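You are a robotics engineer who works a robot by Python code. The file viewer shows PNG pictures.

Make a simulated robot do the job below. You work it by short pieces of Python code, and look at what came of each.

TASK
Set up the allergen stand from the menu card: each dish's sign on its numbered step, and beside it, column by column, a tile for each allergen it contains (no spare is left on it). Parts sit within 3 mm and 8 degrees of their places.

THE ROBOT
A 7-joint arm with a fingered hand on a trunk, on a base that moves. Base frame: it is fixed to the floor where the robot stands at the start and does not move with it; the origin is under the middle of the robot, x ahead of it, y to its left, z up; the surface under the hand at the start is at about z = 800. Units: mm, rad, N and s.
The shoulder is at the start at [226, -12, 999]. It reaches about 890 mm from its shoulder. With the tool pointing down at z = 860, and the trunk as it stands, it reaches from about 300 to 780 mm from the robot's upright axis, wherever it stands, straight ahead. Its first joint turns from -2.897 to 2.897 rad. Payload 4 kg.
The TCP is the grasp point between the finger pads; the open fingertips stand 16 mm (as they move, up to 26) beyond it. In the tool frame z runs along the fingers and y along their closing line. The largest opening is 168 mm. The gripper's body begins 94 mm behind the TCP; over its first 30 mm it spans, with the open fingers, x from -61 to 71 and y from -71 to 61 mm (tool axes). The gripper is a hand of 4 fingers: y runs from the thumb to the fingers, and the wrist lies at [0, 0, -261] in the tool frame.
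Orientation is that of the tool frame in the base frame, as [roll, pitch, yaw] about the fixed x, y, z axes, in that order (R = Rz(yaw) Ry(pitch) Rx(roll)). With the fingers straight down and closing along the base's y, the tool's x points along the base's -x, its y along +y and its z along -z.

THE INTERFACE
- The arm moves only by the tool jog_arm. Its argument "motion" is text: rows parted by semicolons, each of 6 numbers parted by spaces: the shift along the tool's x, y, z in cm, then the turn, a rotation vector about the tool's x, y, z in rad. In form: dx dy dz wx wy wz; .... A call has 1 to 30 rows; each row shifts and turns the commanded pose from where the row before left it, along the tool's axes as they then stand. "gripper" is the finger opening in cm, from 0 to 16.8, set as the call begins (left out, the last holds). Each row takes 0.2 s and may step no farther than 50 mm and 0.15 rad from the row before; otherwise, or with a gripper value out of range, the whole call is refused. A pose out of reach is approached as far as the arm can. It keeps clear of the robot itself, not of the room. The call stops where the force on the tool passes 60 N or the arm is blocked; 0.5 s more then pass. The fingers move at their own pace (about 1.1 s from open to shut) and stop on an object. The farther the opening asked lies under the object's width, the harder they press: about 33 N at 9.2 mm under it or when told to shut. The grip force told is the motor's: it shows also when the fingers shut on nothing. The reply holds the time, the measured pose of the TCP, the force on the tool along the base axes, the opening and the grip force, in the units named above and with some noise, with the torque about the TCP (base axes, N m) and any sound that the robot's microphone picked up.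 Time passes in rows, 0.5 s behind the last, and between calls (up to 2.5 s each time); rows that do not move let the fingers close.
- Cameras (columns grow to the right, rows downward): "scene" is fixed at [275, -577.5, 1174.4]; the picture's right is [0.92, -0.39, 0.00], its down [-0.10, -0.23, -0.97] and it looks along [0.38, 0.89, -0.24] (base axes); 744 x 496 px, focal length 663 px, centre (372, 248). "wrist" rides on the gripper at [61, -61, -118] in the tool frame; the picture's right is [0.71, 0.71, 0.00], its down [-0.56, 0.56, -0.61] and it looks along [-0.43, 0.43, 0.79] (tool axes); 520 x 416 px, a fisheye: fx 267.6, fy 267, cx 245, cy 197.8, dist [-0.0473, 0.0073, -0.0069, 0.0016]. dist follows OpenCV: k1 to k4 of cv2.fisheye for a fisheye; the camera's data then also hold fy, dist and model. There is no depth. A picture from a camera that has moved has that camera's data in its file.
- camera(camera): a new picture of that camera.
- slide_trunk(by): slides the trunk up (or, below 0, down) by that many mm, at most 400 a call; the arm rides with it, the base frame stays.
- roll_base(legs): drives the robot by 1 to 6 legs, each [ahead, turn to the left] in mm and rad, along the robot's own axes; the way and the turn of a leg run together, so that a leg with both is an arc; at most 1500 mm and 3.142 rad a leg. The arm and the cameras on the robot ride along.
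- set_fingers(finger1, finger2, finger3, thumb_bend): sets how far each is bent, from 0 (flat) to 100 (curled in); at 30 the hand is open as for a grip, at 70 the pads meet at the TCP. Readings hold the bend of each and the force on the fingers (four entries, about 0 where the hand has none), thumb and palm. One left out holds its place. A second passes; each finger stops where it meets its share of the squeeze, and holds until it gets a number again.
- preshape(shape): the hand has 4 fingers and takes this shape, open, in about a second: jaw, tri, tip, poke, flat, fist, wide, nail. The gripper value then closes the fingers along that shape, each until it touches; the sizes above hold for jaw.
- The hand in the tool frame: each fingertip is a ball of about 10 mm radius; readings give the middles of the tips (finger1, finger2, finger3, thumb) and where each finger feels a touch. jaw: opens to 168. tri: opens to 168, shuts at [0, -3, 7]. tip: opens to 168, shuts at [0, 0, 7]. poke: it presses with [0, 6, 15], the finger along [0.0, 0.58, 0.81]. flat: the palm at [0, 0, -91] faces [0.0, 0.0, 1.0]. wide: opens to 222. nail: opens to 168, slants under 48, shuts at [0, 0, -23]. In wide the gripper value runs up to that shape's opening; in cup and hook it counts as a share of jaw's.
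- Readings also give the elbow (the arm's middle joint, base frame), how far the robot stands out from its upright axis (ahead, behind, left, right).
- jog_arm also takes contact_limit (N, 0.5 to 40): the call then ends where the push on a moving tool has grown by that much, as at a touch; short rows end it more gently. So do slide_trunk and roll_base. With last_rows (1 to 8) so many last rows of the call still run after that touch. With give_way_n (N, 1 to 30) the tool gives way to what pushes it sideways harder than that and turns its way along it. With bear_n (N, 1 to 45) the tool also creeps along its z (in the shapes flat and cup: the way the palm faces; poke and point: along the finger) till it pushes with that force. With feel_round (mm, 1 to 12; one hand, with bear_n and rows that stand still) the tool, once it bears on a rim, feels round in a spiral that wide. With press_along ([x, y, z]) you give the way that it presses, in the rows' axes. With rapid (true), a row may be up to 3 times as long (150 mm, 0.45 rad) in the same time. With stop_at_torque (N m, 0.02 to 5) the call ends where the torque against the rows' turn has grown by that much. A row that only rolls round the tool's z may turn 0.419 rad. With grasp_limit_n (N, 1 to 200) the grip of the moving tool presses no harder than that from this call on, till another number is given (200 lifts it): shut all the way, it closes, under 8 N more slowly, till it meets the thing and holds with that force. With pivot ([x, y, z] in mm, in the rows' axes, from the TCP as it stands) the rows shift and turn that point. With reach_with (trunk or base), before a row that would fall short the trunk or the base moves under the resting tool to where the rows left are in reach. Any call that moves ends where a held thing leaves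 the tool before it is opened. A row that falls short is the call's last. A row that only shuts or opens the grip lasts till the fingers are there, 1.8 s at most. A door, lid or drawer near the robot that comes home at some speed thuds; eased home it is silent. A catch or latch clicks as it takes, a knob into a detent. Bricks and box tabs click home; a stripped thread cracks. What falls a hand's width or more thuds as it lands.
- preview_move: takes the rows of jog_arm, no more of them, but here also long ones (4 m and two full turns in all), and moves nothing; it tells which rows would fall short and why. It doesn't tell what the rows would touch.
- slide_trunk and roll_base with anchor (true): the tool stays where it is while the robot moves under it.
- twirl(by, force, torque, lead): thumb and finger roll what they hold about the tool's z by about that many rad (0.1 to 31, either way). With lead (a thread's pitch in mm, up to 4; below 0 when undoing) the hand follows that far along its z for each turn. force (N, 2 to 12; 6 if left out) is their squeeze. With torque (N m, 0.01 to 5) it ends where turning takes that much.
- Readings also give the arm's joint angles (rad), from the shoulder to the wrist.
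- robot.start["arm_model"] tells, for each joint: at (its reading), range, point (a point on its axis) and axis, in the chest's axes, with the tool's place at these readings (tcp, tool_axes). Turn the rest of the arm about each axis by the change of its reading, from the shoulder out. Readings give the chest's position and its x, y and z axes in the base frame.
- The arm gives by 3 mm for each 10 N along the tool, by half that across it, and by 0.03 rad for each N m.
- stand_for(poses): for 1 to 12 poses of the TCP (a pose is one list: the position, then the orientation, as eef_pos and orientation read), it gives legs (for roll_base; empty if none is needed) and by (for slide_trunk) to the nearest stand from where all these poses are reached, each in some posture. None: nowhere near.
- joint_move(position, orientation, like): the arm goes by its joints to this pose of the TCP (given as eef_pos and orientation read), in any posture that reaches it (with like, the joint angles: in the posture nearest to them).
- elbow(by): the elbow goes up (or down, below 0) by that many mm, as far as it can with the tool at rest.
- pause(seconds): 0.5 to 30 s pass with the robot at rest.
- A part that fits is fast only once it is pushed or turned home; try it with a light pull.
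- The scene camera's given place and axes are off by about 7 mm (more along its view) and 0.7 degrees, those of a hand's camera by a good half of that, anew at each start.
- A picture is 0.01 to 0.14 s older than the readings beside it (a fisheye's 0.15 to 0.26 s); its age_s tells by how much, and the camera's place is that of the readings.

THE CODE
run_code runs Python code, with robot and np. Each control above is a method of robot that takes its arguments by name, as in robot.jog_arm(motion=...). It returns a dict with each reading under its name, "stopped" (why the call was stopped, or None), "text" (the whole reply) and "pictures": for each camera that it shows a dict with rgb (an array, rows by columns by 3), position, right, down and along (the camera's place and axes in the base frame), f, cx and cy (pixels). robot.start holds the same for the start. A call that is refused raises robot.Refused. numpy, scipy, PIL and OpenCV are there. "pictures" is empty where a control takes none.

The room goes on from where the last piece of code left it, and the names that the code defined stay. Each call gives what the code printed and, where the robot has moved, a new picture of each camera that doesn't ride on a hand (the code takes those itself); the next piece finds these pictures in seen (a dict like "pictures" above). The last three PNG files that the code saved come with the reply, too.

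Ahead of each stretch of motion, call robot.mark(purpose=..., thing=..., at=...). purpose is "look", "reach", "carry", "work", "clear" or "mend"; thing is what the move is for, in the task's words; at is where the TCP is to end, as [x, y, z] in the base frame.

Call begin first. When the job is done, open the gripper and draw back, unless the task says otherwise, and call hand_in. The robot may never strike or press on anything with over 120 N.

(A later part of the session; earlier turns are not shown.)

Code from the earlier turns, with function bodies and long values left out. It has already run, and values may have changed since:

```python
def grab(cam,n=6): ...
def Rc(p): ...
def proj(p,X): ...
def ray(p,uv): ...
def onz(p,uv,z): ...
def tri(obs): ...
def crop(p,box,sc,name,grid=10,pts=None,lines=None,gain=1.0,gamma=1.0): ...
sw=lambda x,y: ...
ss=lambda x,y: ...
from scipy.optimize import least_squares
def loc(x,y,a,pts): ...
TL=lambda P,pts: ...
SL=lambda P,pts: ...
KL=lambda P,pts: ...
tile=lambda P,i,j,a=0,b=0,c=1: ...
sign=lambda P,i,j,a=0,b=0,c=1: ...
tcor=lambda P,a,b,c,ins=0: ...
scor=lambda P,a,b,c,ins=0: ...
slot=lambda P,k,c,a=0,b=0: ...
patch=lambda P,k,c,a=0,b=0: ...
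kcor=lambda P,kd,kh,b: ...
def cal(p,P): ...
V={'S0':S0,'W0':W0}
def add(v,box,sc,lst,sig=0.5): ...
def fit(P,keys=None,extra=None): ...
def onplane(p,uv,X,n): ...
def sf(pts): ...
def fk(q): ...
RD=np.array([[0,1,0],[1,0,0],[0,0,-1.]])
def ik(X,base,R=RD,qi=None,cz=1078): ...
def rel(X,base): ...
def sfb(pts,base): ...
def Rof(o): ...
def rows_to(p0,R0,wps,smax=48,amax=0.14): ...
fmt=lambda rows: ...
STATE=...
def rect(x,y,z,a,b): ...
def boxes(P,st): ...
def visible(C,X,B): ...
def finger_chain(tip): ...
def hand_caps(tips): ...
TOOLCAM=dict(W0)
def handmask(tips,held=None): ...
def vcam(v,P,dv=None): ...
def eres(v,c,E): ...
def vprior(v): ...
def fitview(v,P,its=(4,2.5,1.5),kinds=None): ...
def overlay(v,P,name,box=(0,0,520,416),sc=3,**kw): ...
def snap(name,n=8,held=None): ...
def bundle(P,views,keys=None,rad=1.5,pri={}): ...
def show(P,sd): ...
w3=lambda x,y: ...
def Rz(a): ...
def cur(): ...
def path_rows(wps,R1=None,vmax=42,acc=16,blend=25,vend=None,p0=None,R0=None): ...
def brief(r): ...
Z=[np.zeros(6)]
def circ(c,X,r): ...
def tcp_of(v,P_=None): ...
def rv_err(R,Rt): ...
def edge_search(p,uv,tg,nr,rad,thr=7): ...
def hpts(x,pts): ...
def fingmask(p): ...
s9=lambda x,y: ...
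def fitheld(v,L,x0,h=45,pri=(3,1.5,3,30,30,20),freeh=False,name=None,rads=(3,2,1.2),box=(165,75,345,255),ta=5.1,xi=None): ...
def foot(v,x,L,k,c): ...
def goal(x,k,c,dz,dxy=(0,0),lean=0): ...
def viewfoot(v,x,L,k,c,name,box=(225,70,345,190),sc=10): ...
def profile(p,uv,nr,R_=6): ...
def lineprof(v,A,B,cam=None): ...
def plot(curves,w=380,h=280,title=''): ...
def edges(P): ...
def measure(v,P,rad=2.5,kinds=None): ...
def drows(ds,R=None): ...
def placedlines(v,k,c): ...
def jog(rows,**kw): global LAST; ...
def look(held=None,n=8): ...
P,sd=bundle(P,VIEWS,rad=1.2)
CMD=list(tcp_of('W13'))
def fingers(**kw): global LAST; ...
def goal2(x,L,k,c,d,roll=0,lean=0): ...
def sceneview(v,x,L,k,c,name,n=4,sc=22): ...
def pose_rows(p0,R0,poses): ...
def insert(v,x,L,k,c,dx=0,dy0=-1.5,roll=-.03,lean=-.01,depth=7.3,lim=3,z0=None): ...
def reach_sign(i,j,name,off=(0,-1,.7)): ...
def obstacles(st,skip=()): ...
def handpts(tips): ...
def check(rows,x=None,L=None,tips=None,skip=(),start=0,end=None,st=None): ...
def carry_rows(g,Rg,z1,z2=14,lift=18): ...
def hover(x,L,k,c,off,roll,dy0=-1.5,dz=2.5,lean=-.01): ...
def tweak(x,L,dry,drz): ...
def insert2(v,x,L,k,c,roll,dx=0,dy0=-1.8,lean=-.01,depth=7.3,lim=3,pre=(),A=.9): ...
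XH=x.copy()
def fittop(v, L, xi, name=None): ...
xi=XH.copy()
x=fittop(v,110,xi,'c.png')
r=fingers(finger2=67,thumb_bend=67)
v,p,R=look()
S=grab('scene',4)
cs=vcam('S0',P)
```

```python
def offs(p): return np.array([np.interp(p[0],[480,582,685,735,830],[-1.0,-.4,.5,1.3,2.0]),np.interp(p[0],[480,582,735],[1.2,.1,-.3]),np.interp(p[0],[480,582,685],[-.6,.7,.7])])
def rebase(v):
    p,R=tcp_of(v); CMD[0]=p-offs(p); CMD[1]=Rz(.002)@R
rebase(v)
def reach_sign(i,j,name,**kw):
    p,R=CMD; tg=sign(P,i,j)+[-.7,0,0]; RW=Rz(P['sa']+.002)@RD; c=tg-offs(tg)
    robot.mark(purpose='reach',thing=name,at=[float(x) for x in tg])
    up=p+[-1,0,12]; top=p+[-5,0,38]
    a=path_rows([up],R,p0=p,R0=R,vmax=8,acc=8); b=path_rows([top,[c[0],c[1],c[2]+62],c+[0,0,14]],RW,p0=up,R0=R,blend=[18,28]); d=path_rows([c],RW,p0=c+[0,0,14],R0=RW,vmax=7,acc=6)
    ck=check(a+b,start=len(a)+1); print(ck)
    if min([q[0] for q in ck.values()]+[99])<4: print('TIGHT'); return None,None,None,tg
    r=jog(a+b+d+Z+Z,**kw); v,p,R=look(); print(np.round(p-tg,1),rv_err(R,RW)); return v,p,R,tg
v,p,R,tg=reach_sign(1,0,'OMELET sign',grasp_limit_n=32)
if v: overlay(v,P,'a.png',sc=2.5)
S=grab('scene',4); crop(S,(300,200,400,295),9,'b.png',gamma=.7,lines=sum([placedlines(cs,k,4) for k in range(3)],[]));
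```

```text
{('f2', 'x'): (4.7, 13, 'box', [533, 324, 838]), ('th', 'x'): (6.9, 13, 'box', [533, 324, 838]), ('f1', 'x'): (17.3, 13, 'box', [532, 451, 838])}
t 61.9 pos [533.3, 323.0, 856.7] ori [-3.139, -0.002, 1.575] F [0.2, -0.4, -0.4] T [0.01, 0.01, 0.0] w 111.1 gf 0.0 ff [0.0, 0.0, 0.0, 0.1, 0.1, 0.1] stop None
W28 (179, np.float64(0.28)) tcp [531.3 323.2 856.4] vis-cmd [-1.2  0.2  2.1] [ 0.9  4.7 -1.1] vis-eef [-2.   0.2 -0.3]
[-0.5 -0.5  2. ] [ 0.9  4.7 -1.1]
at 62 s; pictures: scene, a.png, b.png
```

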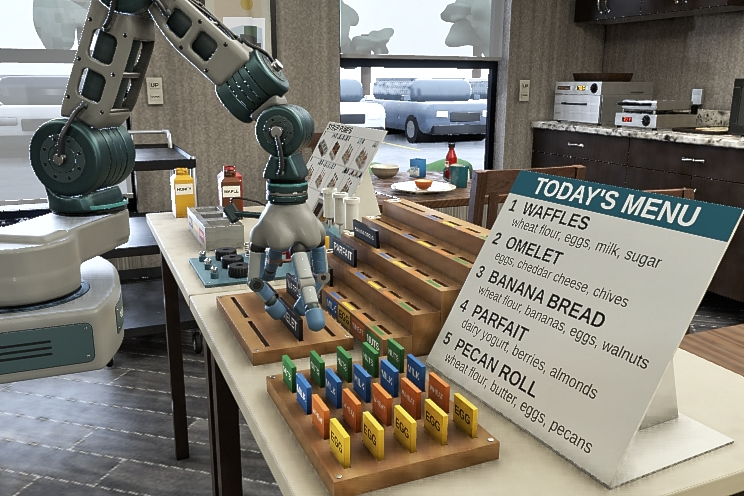

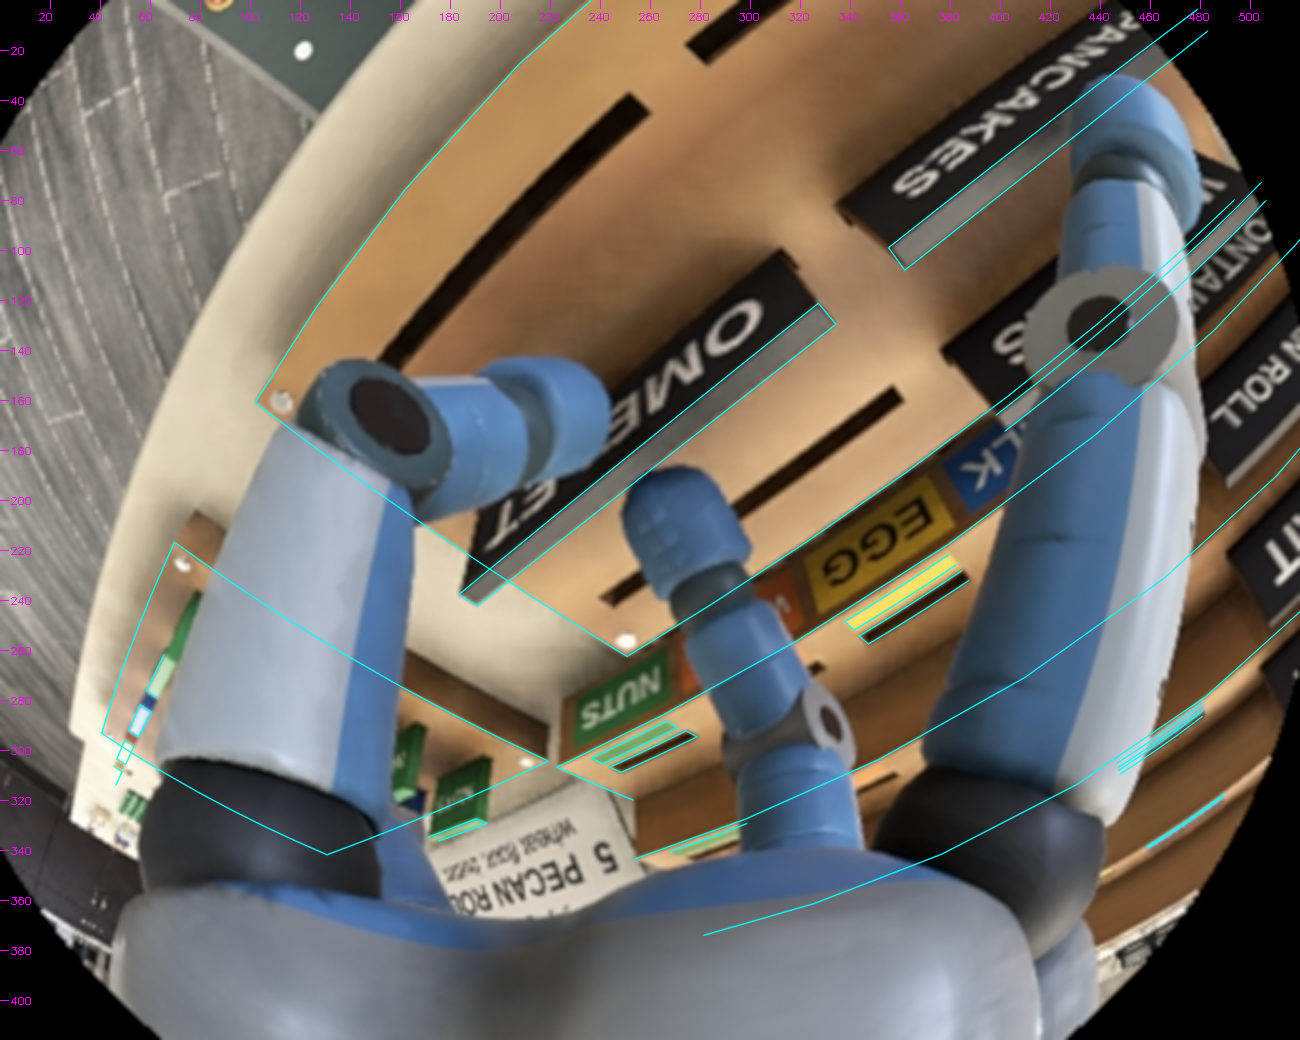

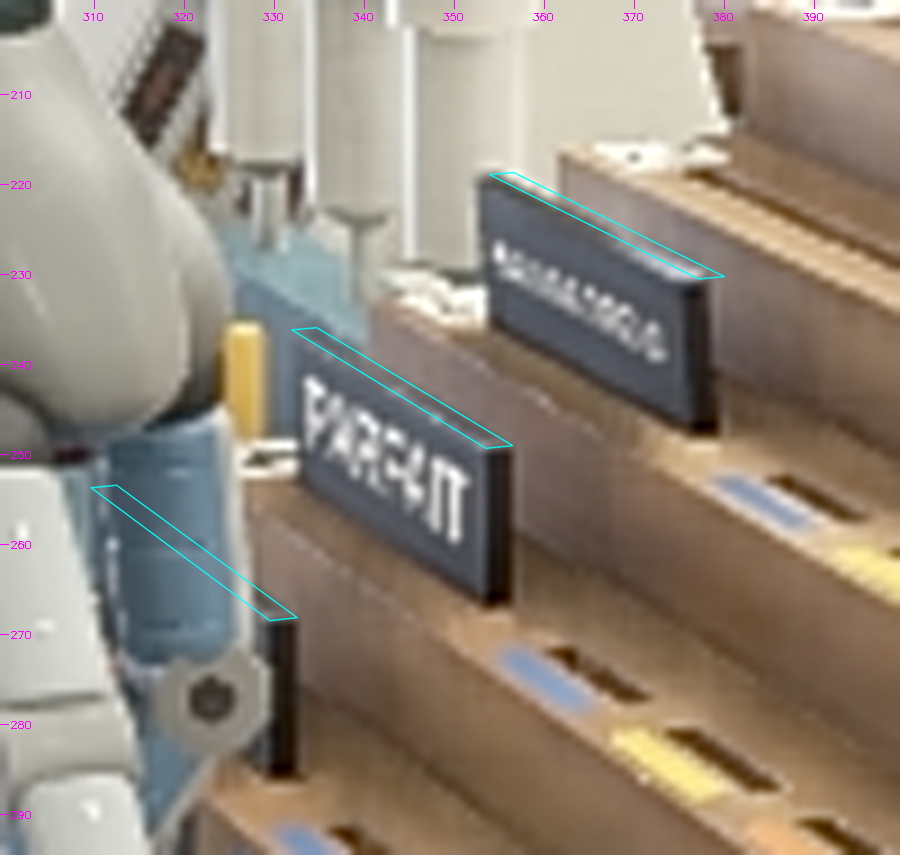

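```python
jog(drows([(.2,.3,-1.7)]))
r=fingers(finger2=74,thumb_bend=71.5)
STATE['signs'].discard((1,0))
v,p,R=look(110); print(np.round(p-tg,1))
def guess(r,L):
    t=np.array(r['fingertips']); return np.array([0,(t[1,1]+t[3,1])/2+1.2,-.5,np.clip(40+1000*(t[1,2]-t[3,2])/19*.8,-50,200),0,0,45,5.6])
XH=guess(r,110); print(XH)
g,Rg=goal2(XH,110,3,4,(0,-1.5,29),roll=-.03,lean=-.01)
a,rows=carry_rows(g-offs(g),Rg,935); print(len(rows),check(rows,XH,110,start=len(a)+1)); print(robot.preview_move(motion=fmt(rows))['text'])
```

```text
t 62.5 pos [533.6, 323.2, 854.2] ori [-3.137, -0.002, 1.575] F [0.0, -0.8, 0.6] T [0.02, 0.05, 0.01] w 111.1 gf 0.0 ff [0.0, 0.0, 0.0, 0.1, 0.0, 0.0] stop None
t 63.6 pos [533.6, 323.2, 854.3] ori [-3.137, -0.002, 1.575] F [-0.3, -0.3, -0.1] T [0.03, 0.01, 0.0] w 110.4 gf 15.8 ff [0.0, 15.5, 0.0, 0.1, 15.6, 0.0] stop None
[5.0, 70.0, 5.0, 71.0] [[123.7, -0.2, -11.9], [0.4, 11.3, 6.8], [-124.0, -0.8, -10.8], [-0.6, -8.7, 6.1]] [None, [-0.7, 3.6, 4.5], None, [0.0, -2.0, 6.0]]
W29 (153, np.float64(0.26)) tcp [531.9 323.1 854.1] vis-cmd [-0.9 -0.2  1.5] [ 0.9  5.  -1.3] vis-eef [-1.7 -0.1 -0.2]
[ 0.  -0.5 -0.3]
[ 0.          2.5        -0.5        69.47368421  0.          0.
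 45.          5.6       ]
15 {('held', 'x'): (18.1, 4, 'box', [532, 451, 838])}
every row is in reach
fingertips at the last pose, as now bent (base frame): [[776.0, 632.0, 1010.0], [789.0, 508.0, 997.0], [776.0, 384.0, 1018.0], [770.0, 508.0, 996.0]]
at 64 s; pictures: scene
```

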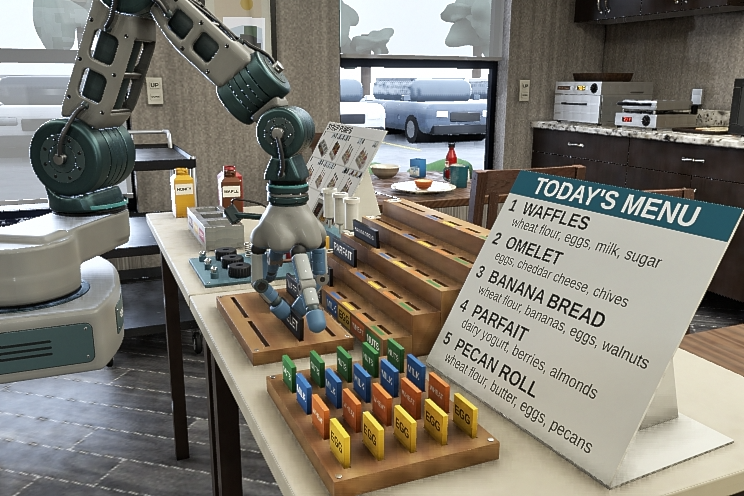

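```python
robot.mark(purpose='carry',thing='OMELET sign',at=[float(x) for x in goal(XH,3,4,-7)[0]])
r=jog(rows); print(r['fingertips'],r['bend'])
v,p,R=look(110)
x,s,info=fitheld(v,110,XH[:6],rads=(4,3,2,1.2),ta=5.6,name='a.png',pri=(3,1.5,3,40,10,5)); print(np.round(x,2).tolist(),info); print(np.round(foot(v,x,110,3,4),2).tolist())
crop(V[v],(90,0,330,200),5,'b.png',grid=20,gamma=.7,lines=placedlines(v,2,4)+placedlines(v,1,4));
```

```text
t 67.1 pos [777.2, 509.4, 1000.8] ori [3.071, 0.034, 1.572] F [0.6, -0.3, 0.0] T [0.0, -0.01, 0.0] w 110.2 gf 14.5 ff [0.0, 15.0, 0.1, 0.1, 15.1, 0.0] stop None
[[123.7, -0.2, -11.9], [0.2, 11.6, 5.5], [-124.0, -0.8, -10.8], [-0.3, -6.9, 4.9]] [5.0, 69.0, 5.0, 72.0]
W30 (461, np.float64(0.18)) tcp [ 776.4  510.1 1000.8] vis-cmd [ 0.6  1.1 -0. ] [-3.4  9.3 -2. ] vis-eef [-0.8  0.7 -0. ]
[0.58, 3.46, -1.26, 85.43, -6.8, 3.98, 45.0, 5.54] [(0, 79, 0.0), (1, 64, -0.12), (2, 5, 0.06), (3, 3, 0.06), (4, 10, 0.03), (5, 18, 0.85), (6, 39, -0.0)]
[[-1.6, -54.91, 32.93], [-0.92, 55.0, 28.52], [-0.57, 1.84, 75.68]]
at 67 s; pictures: scene, a.png, b.png
```

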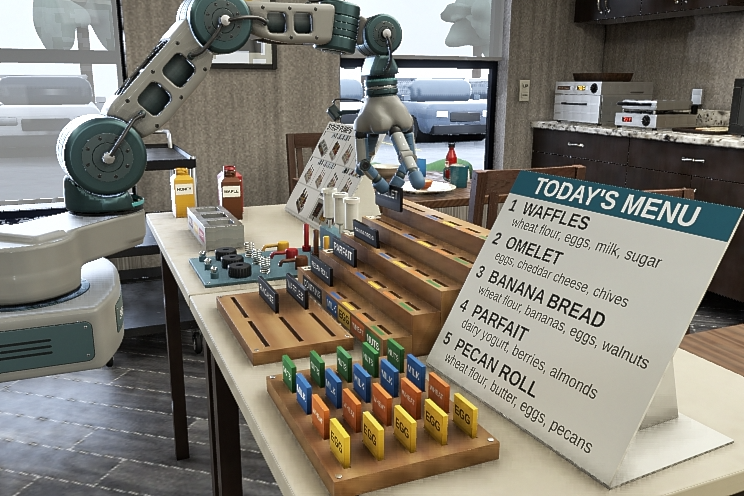

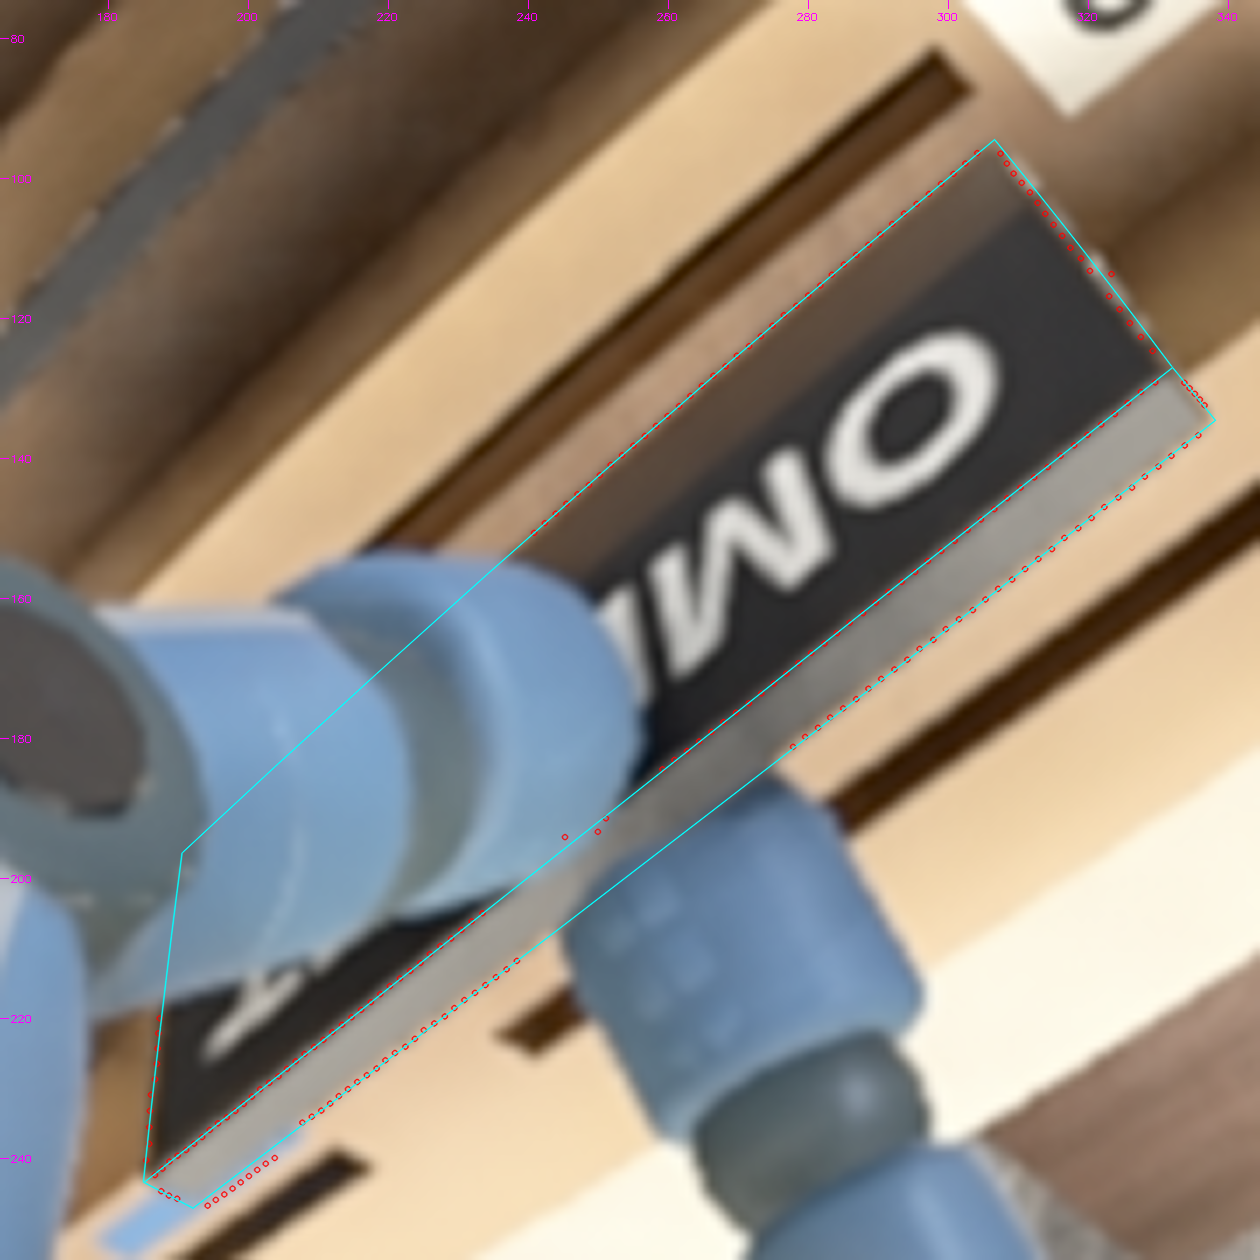

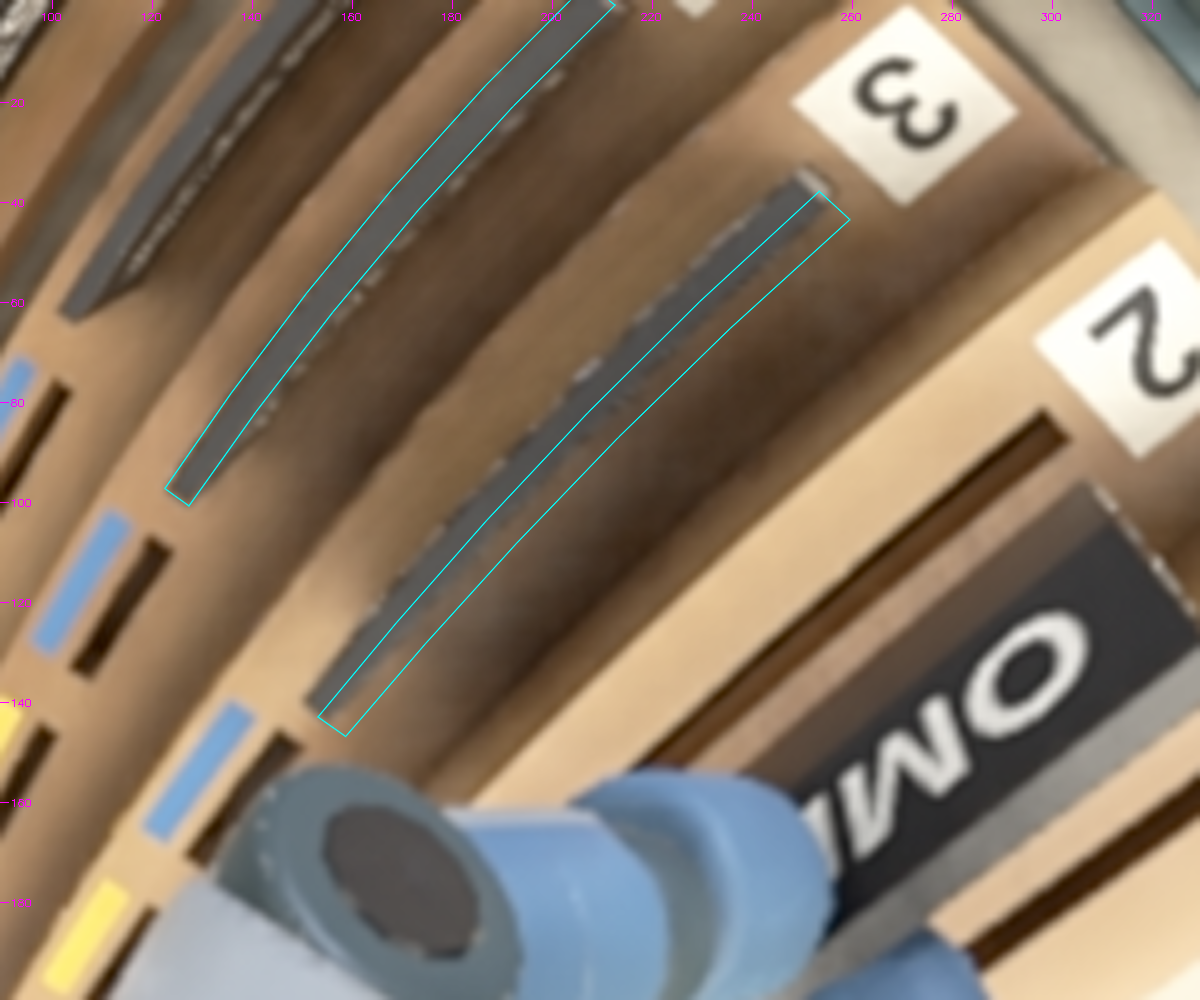

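```python
XH=x.copy(); XH[0]-=0.25
r=hover(XH,110,3,4,np.array([.9,.2,.3]),-.035); print(r['fingertips'])
v,p,R=look(110); print(np.round(foot(v,XH,110,3,4),2).tolist())
x,s,info=fitheld(v,110,XH[:6],xi=XH,rads=(1.5,1.2),ta=5.6,pri=(1,.7,.7,10,8,5)); print(np.round(x,2).tolist(),info); print(np.round(foot(v,x,110,3,4),2).tolist())
viewfoot(v,XH,110,3,4,'a.png',box=(240,70,335,165),sc=8); S=sceneview(v,XH,110,3,4,'b.png')
```

```text
{('f2', 'x'): (13.5, 4, 'box', [830, 396, 879]), ('f1', 'x'): (24.8, 4, 'cups', [765, 715, 905])}
t 68.8 pos [777.4, 507.3, 976.4] ori [3.048, 0.031, 1.57] F [-0.3, -0.6, -1.0] T [0.03, -0.04, 0.02] w 110.2 gf 14.8 ff [0.0, 15.0, 0.1, 0.1, 15.0, 0.0] stop None
[[123.7, -0.2, -11.9], [0.2, 11.6, 5.5], [-124.0, -0.8, -10.8], [-0.3, -6.9, 4.9]]
W31 (446, np.float64(0.18)) tcp [776.5 507.2 975.2] vis-cmd [ 0.8 -1.2  1.1] [-2.8  3.3 -5.9] vis-eef [-0.9 -0.1 -1.2]
[[-0.59, -58.0, 7.3], [0.08, 51.92, 3.14], [-0.55, -1.34, 50.18]]
[0.2, 3.75, -0.8, 108.58, -4.07, 2.99, 45.0, 5.62] [(0, 81, 0.03), (1, 66, 0.0), (2, 5, -0.01), (3, 3, -0.03), (4, 10, -0.06), (5, 19, 0.22), (6, 38, 0.08)]
[[-1.23, -58.03, 6.72], [-0.69, 51.9, 2.86], [-0.21, -1.48, 49.76]]
at 69 s; pictures: scene, a.png, b.png
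```

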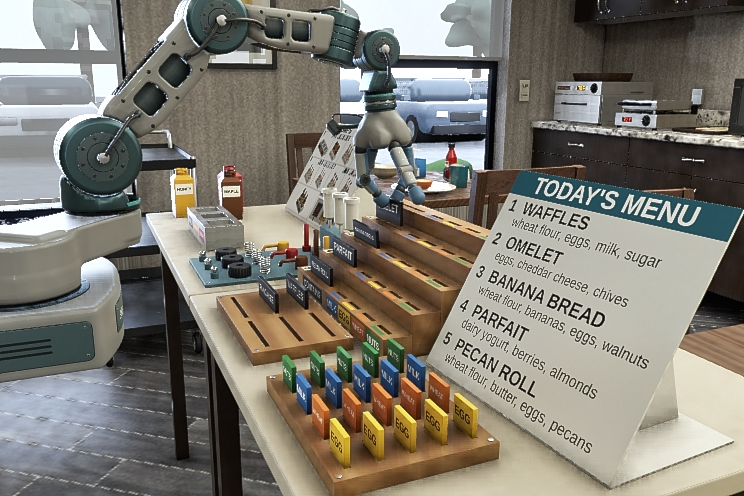

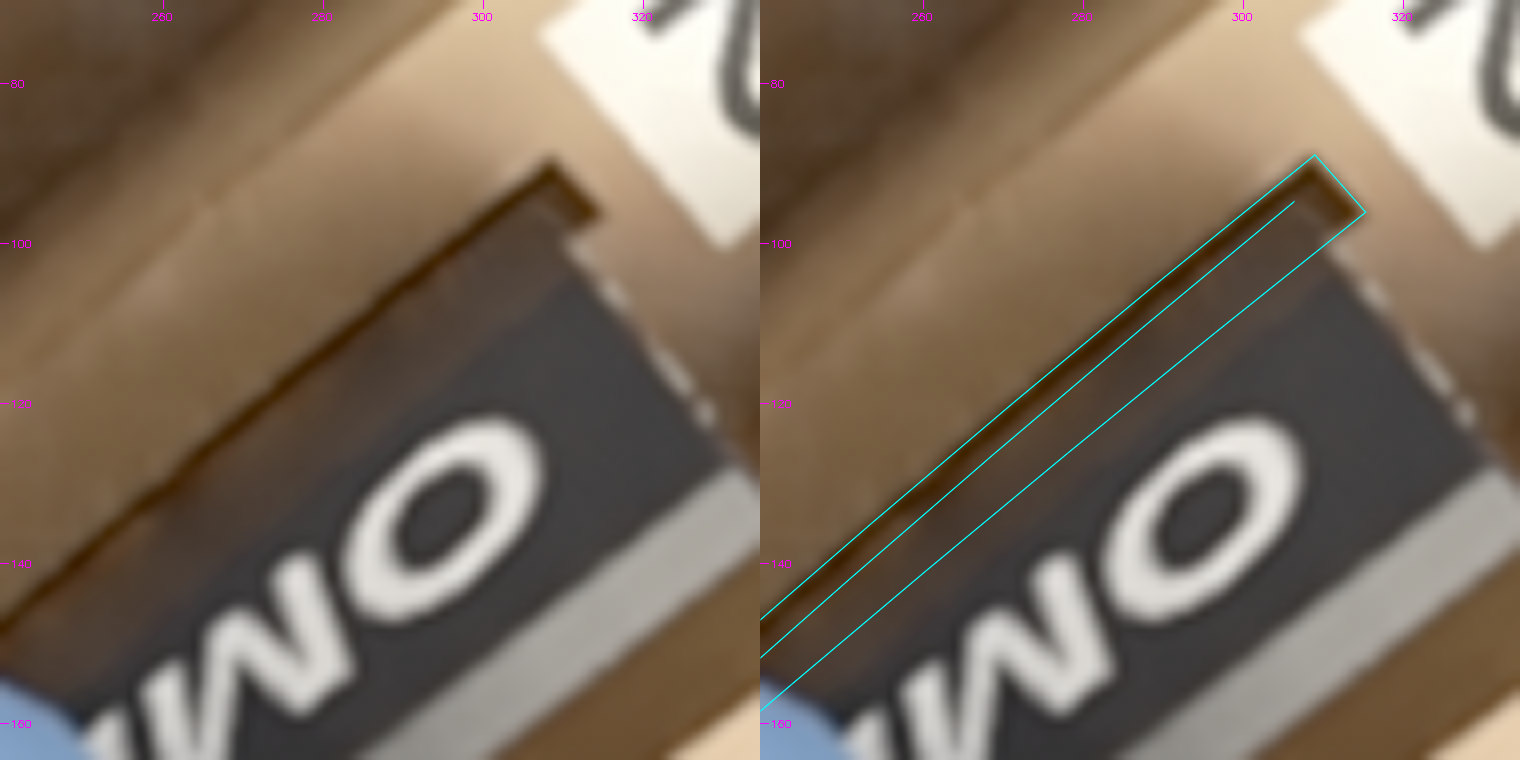

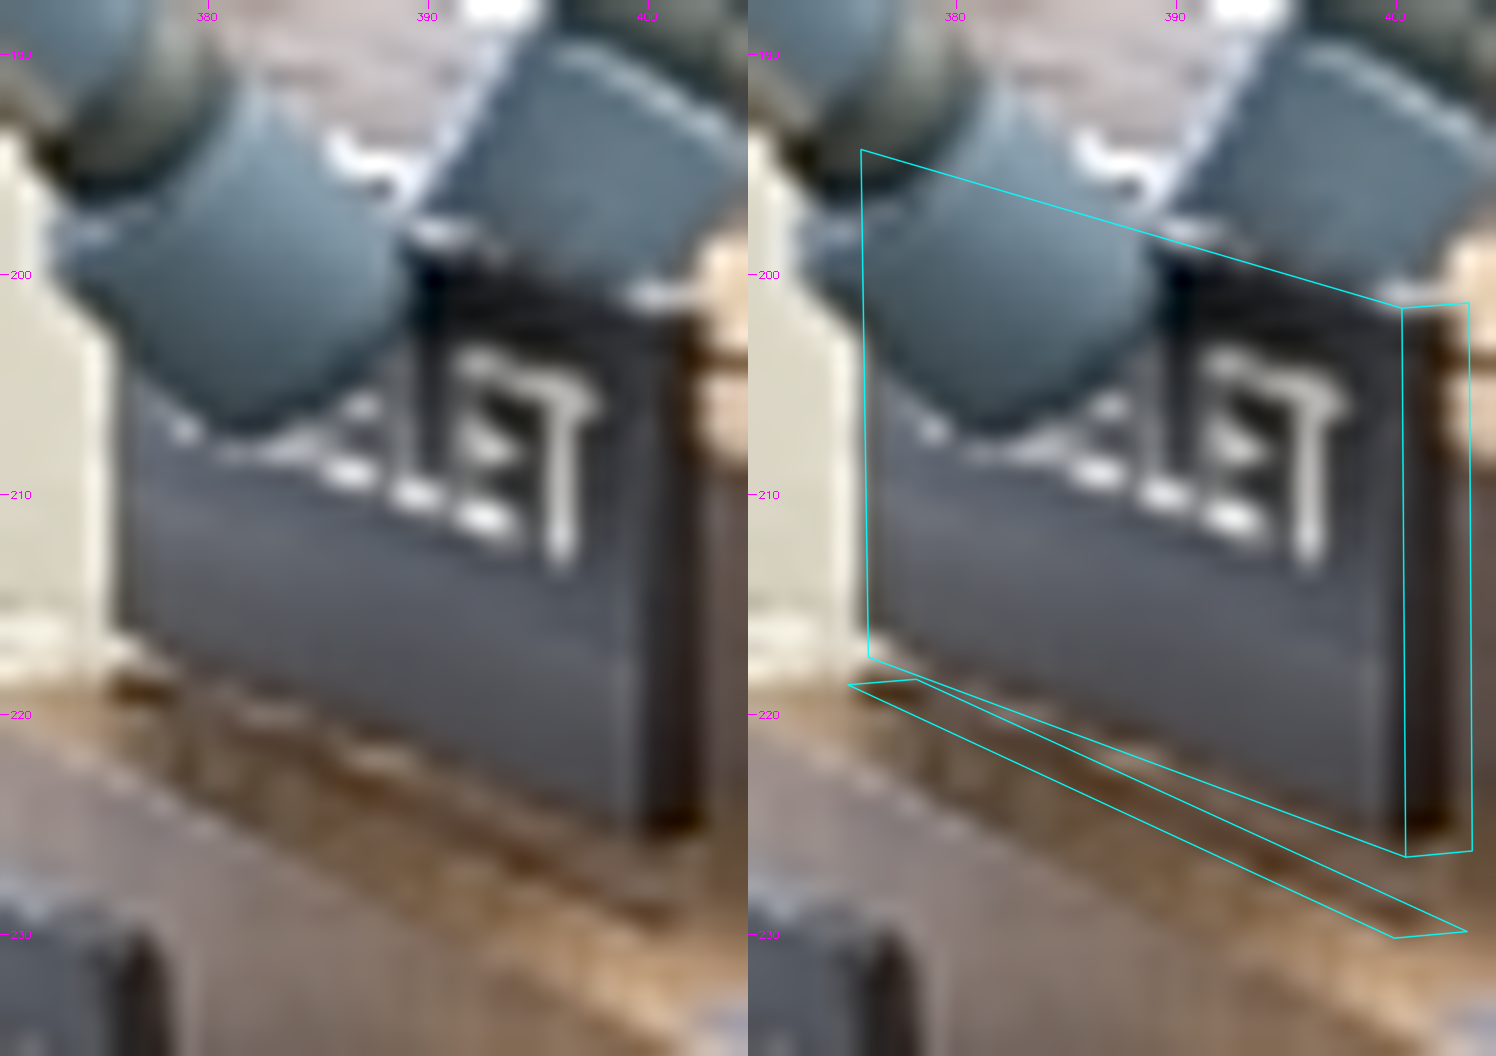

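```python
def insert2(v,x,L,k,c,roll,dx=0,dy0=-1.8,dy1=.15,lean=-.01,depth=7.5,lim=4,pre=(),A=.8):
    p,R=tcp_of(v)
    seq=list(pre)+[((dx+.3,dy0,.8),roll),((dx+A,dy0,-.5),roll),((dx,dy0,-1.3),roll),((dx-A,dy0+.5,-2.1),roll),((dx,dy1,-2.9),roll),((dx,dy1,-4.4),roll*.7),((dx,dy1*.5,-6),roll*.35),((dx,0,-depth),0)]
    return jog(pose_rows(p,R,[goal2(x,L,k,c,d,ro,lean) for d,ro in seq]),contact_limit=lim)
r=insert2(v,tweak(XH,110,-2,2),110,3,4,-.035,dx=.2)
v,p,R=look(110); print(np.round(foot(v,XH,110,3,4),2).tolist(),r['fingertips'])
x=fittop(v,110,XH); print(np.round(x,2).tolist()); print(np.round(foot(v,x,110,3,4),2).tolist())
S=sceneview(v,XH,110,3,4,'b.png',sc=16)
```

```text
t 70.8 pos [778.4, 509.4, 968.0] ori [3.048, 0.012, 1.58] F [0.5, -0.2, -0.3] T [-0.04, 0.02, 0.05] w 110.2 gf 15.3 ff [0.1, 15.0, 0.0, 0.1, 15.2, 0.0] stop stopped in row 8: the force on the tool changed by as much as was asked; the commanded pose now lies on the row's line, as far along as the tool got
W32 (437, np.float64(0.17)) tcp [777.1 511.3 967.9] vis-cmd [-1.3  1.9 -0.1] [-5.2 -1.1 -1.8] vis-eef [-1.3  1.9 -0.1]
[[0.46, -53.27, -0.76], [0.57, 56.7, -3.38], [0.1, 2.79, 42.92]] [[123.7, -0.2, -11.9], [0.2, 11.6, 5.5], [-124.0, -0.8, -10.8], [-0.3, -6.9, 4.9]]
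[0.31, 3.88, -0.81, 91.73, -47.76, 3.9, 45.0, 5.6]
[[0.53, -55.03, 1.17], [0.85, 54.74, -5.95], [0.56, 2.77, 42.52]]
at 71 s; pictures: scene, b.png
```

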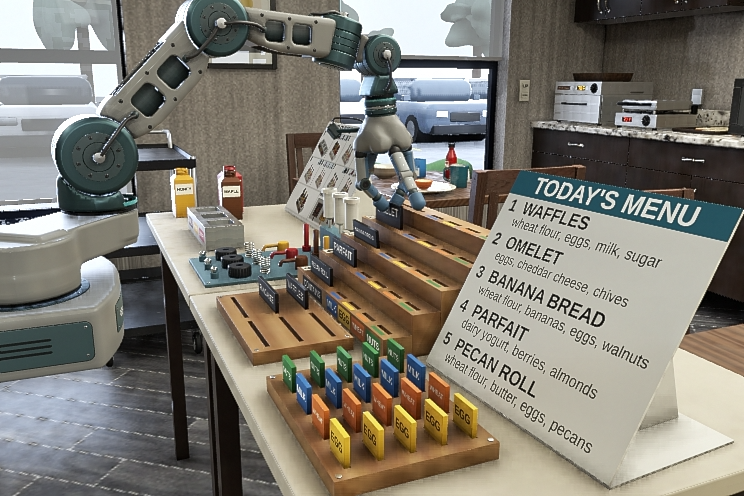

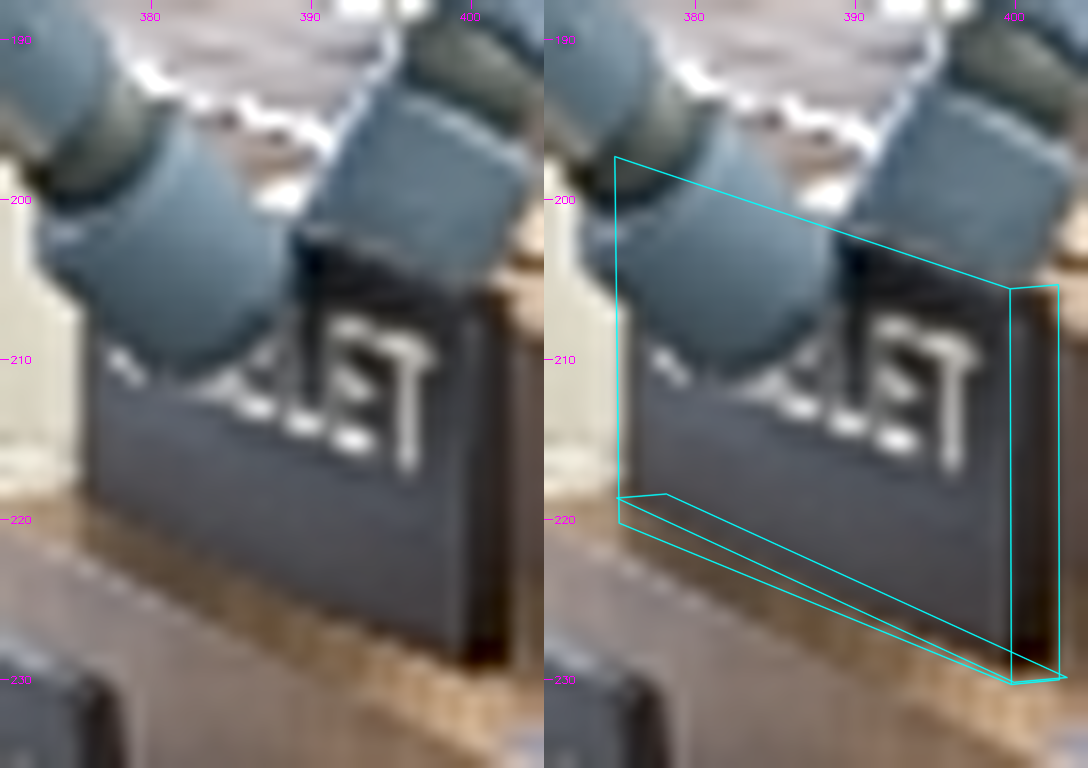

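```python
XH=x.copy()
r=jog(pose_rows(p,R,[goal2(XH,110,3,4,d,ro,-.01) for d,ro in [((0,-.1,-5.6),-.064),((-.2,-.1,-5.8),-.048),((-.1,-.1,-6.2),-.032),((0,-.1,-6.8),-.016),((0,-.1,-7.5),0)]]),contact_limit=4)
v,p,R=look(110); print(np.round(foot(v,XH,110,3,4),2).tolist(),r['fingertips'])
x=fittop(v,110,XH); print(np.round(x,2).tolist()); print(np.round(foot(v,x,110,3,4),2).tolist())
S=sceneview(v,x,110,3,4,'b.png',sc=16)
```

```text
t 72.4 pos [776.0, 507.2, 963.3] ori [3.04, -0.061, 1.586] F [0.5, -0.6, 0.2] T [0.02, 0.02, -0.01] w 110.2 gf 14.8 ff [0.0, 15.3, 0.0, 0.1, 14.7, 0.0] stop None
W33 (445, np.float64(0.17)) tcp [776.1 507.5 963. ] vis-cmd [-1.3  0.9  0. ] [ 7.5 -0.2  3.3] vis-eef [ 0.1  0.3 -0.3]
[[0.21, -55.52, -8.08], [-0.36, 54.47, -6.68], [-0.49, -1.09, 37.61]] [[123.7, -0.2, -11.9], [0.2, 11.6, 5.5], [-124.0, -0.8, -10.8], [-0.3, -6.9, 4.9]]
[0.32, 3.57, -1.32, 86.87, -20.29, 5.37, 45.0, 5.6]
[[0.06, -54.26, -9.09], [-0.51, 55.65, -4.66], [-0.84, -1.12, 38.08]]
at 72 s; pictures: scene, b.png
```

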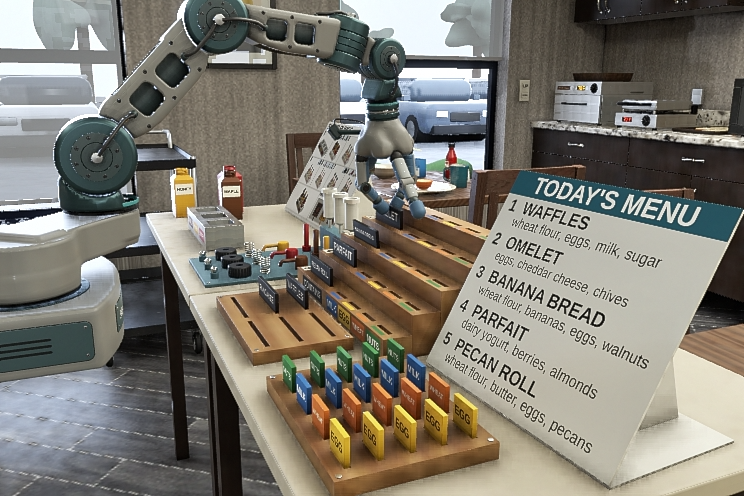

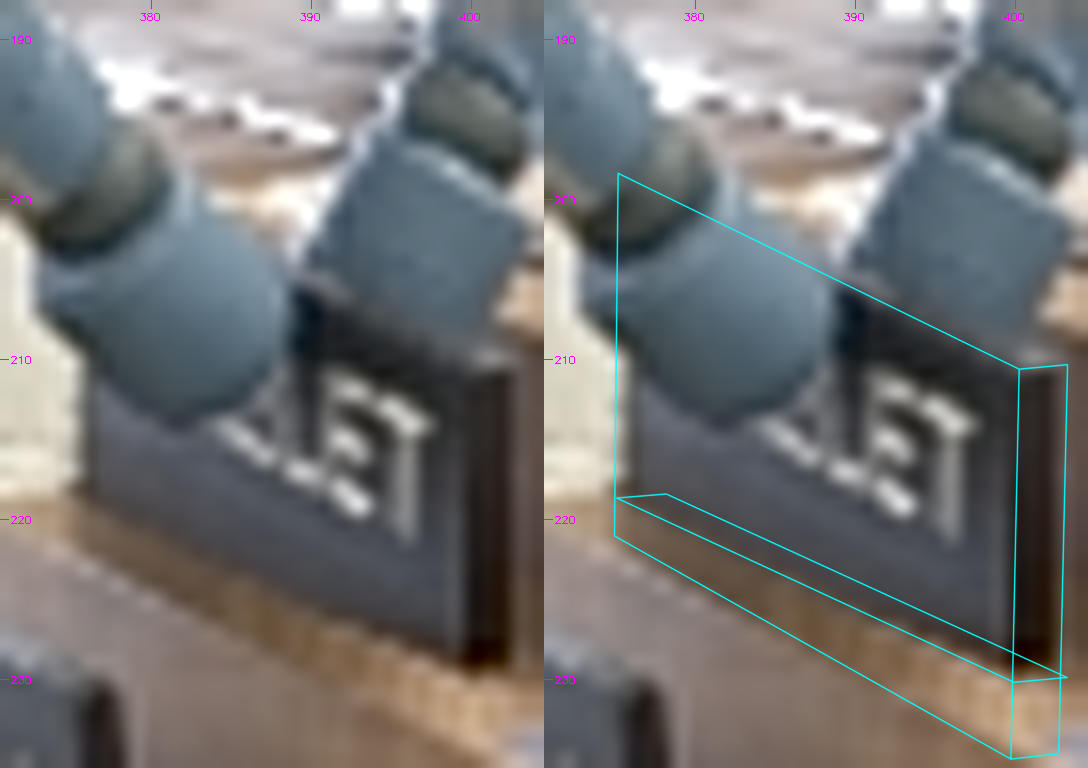

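```python
robot.mark(purpose='clear',thing='OMELET sign',at=[float(a) for a in CMD[0]+[0,0,30]])
r=fingers(finger2=67,thumb_bend=67); STATE['placed'].add((3,4))
v,p,R=look(); crop(V[v],(150,60,360,270),4,'a.png',grid=20,gamma=.7,lines=placedlines(v,3,4));
rebase(v); v0=v
if max(r['finger forces'])<.6:
    v,p,R,tg=reach_sign(2,1,'WAFFLES sign')
    if v: overlay(v,P,'c.png',sc=2)
    S=grab('scene',4); crop(S,(320,180,420,275),11,'b.png',gamma=.7,lines=sum([placedlines(cs,k,4) for k in range(4)],[]));
```

```text
t 73.5 pos [775.9, 507.6, 963.5] ori [3.04, -0.061, 1.586] F [0.4, 0.3, 0.7] T [0.0, -0.01, 0.0] w 111.2 gf 0.0 ff [0.0, 0.1, 0.0, 0.0, 0.1, 0.0] stop None
[5.0, 67.0, 5.0, 66.0] [[123.7, -0.2, -11.9], [-0.1, 16.7, 7.5], [-124.0, -0.8, -10.8], [0.2, -15.7, 6.7]] None
W34 (430, np.float64(0.18)) tcp [776.  507.8 962.9] vis-cmd [-1.4  1.2 -0.1] [ 8.4 -0.1  3.6] vis-eef [ 0.1  0.2 -0.6]
{('f2', 'x'): (4.7, 11, 'box', [582, 452, 838]), ('th', 'x'): (5.7, 11, 'box', [582, 452, 838])}
t 76.9 pos [582.9, 451.3, 854.0] ori [3.14, -0.003, 1.577] F [-0.2, 0.1, -0.1] T [-0.01, 0.02, 0.01] w 111.2 gf 0.1 ff [0.0, 0.0, 0.1, 0.0, 0.0, 0.1] stop None
W35 (248, np.float64(0.27)) tcp [583.4 451.1 853.5] vis-cmd [ 1.8 -0.5 -0.2] [3.6 0.2 0.2] vis-eef [ 0.5 -0.2 -0.5]
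[ 2.3 -0.6 -0.9] [3.6 0.2 0.2]
at 77 s; pictures: scene, a.png, c.png, b.png
```

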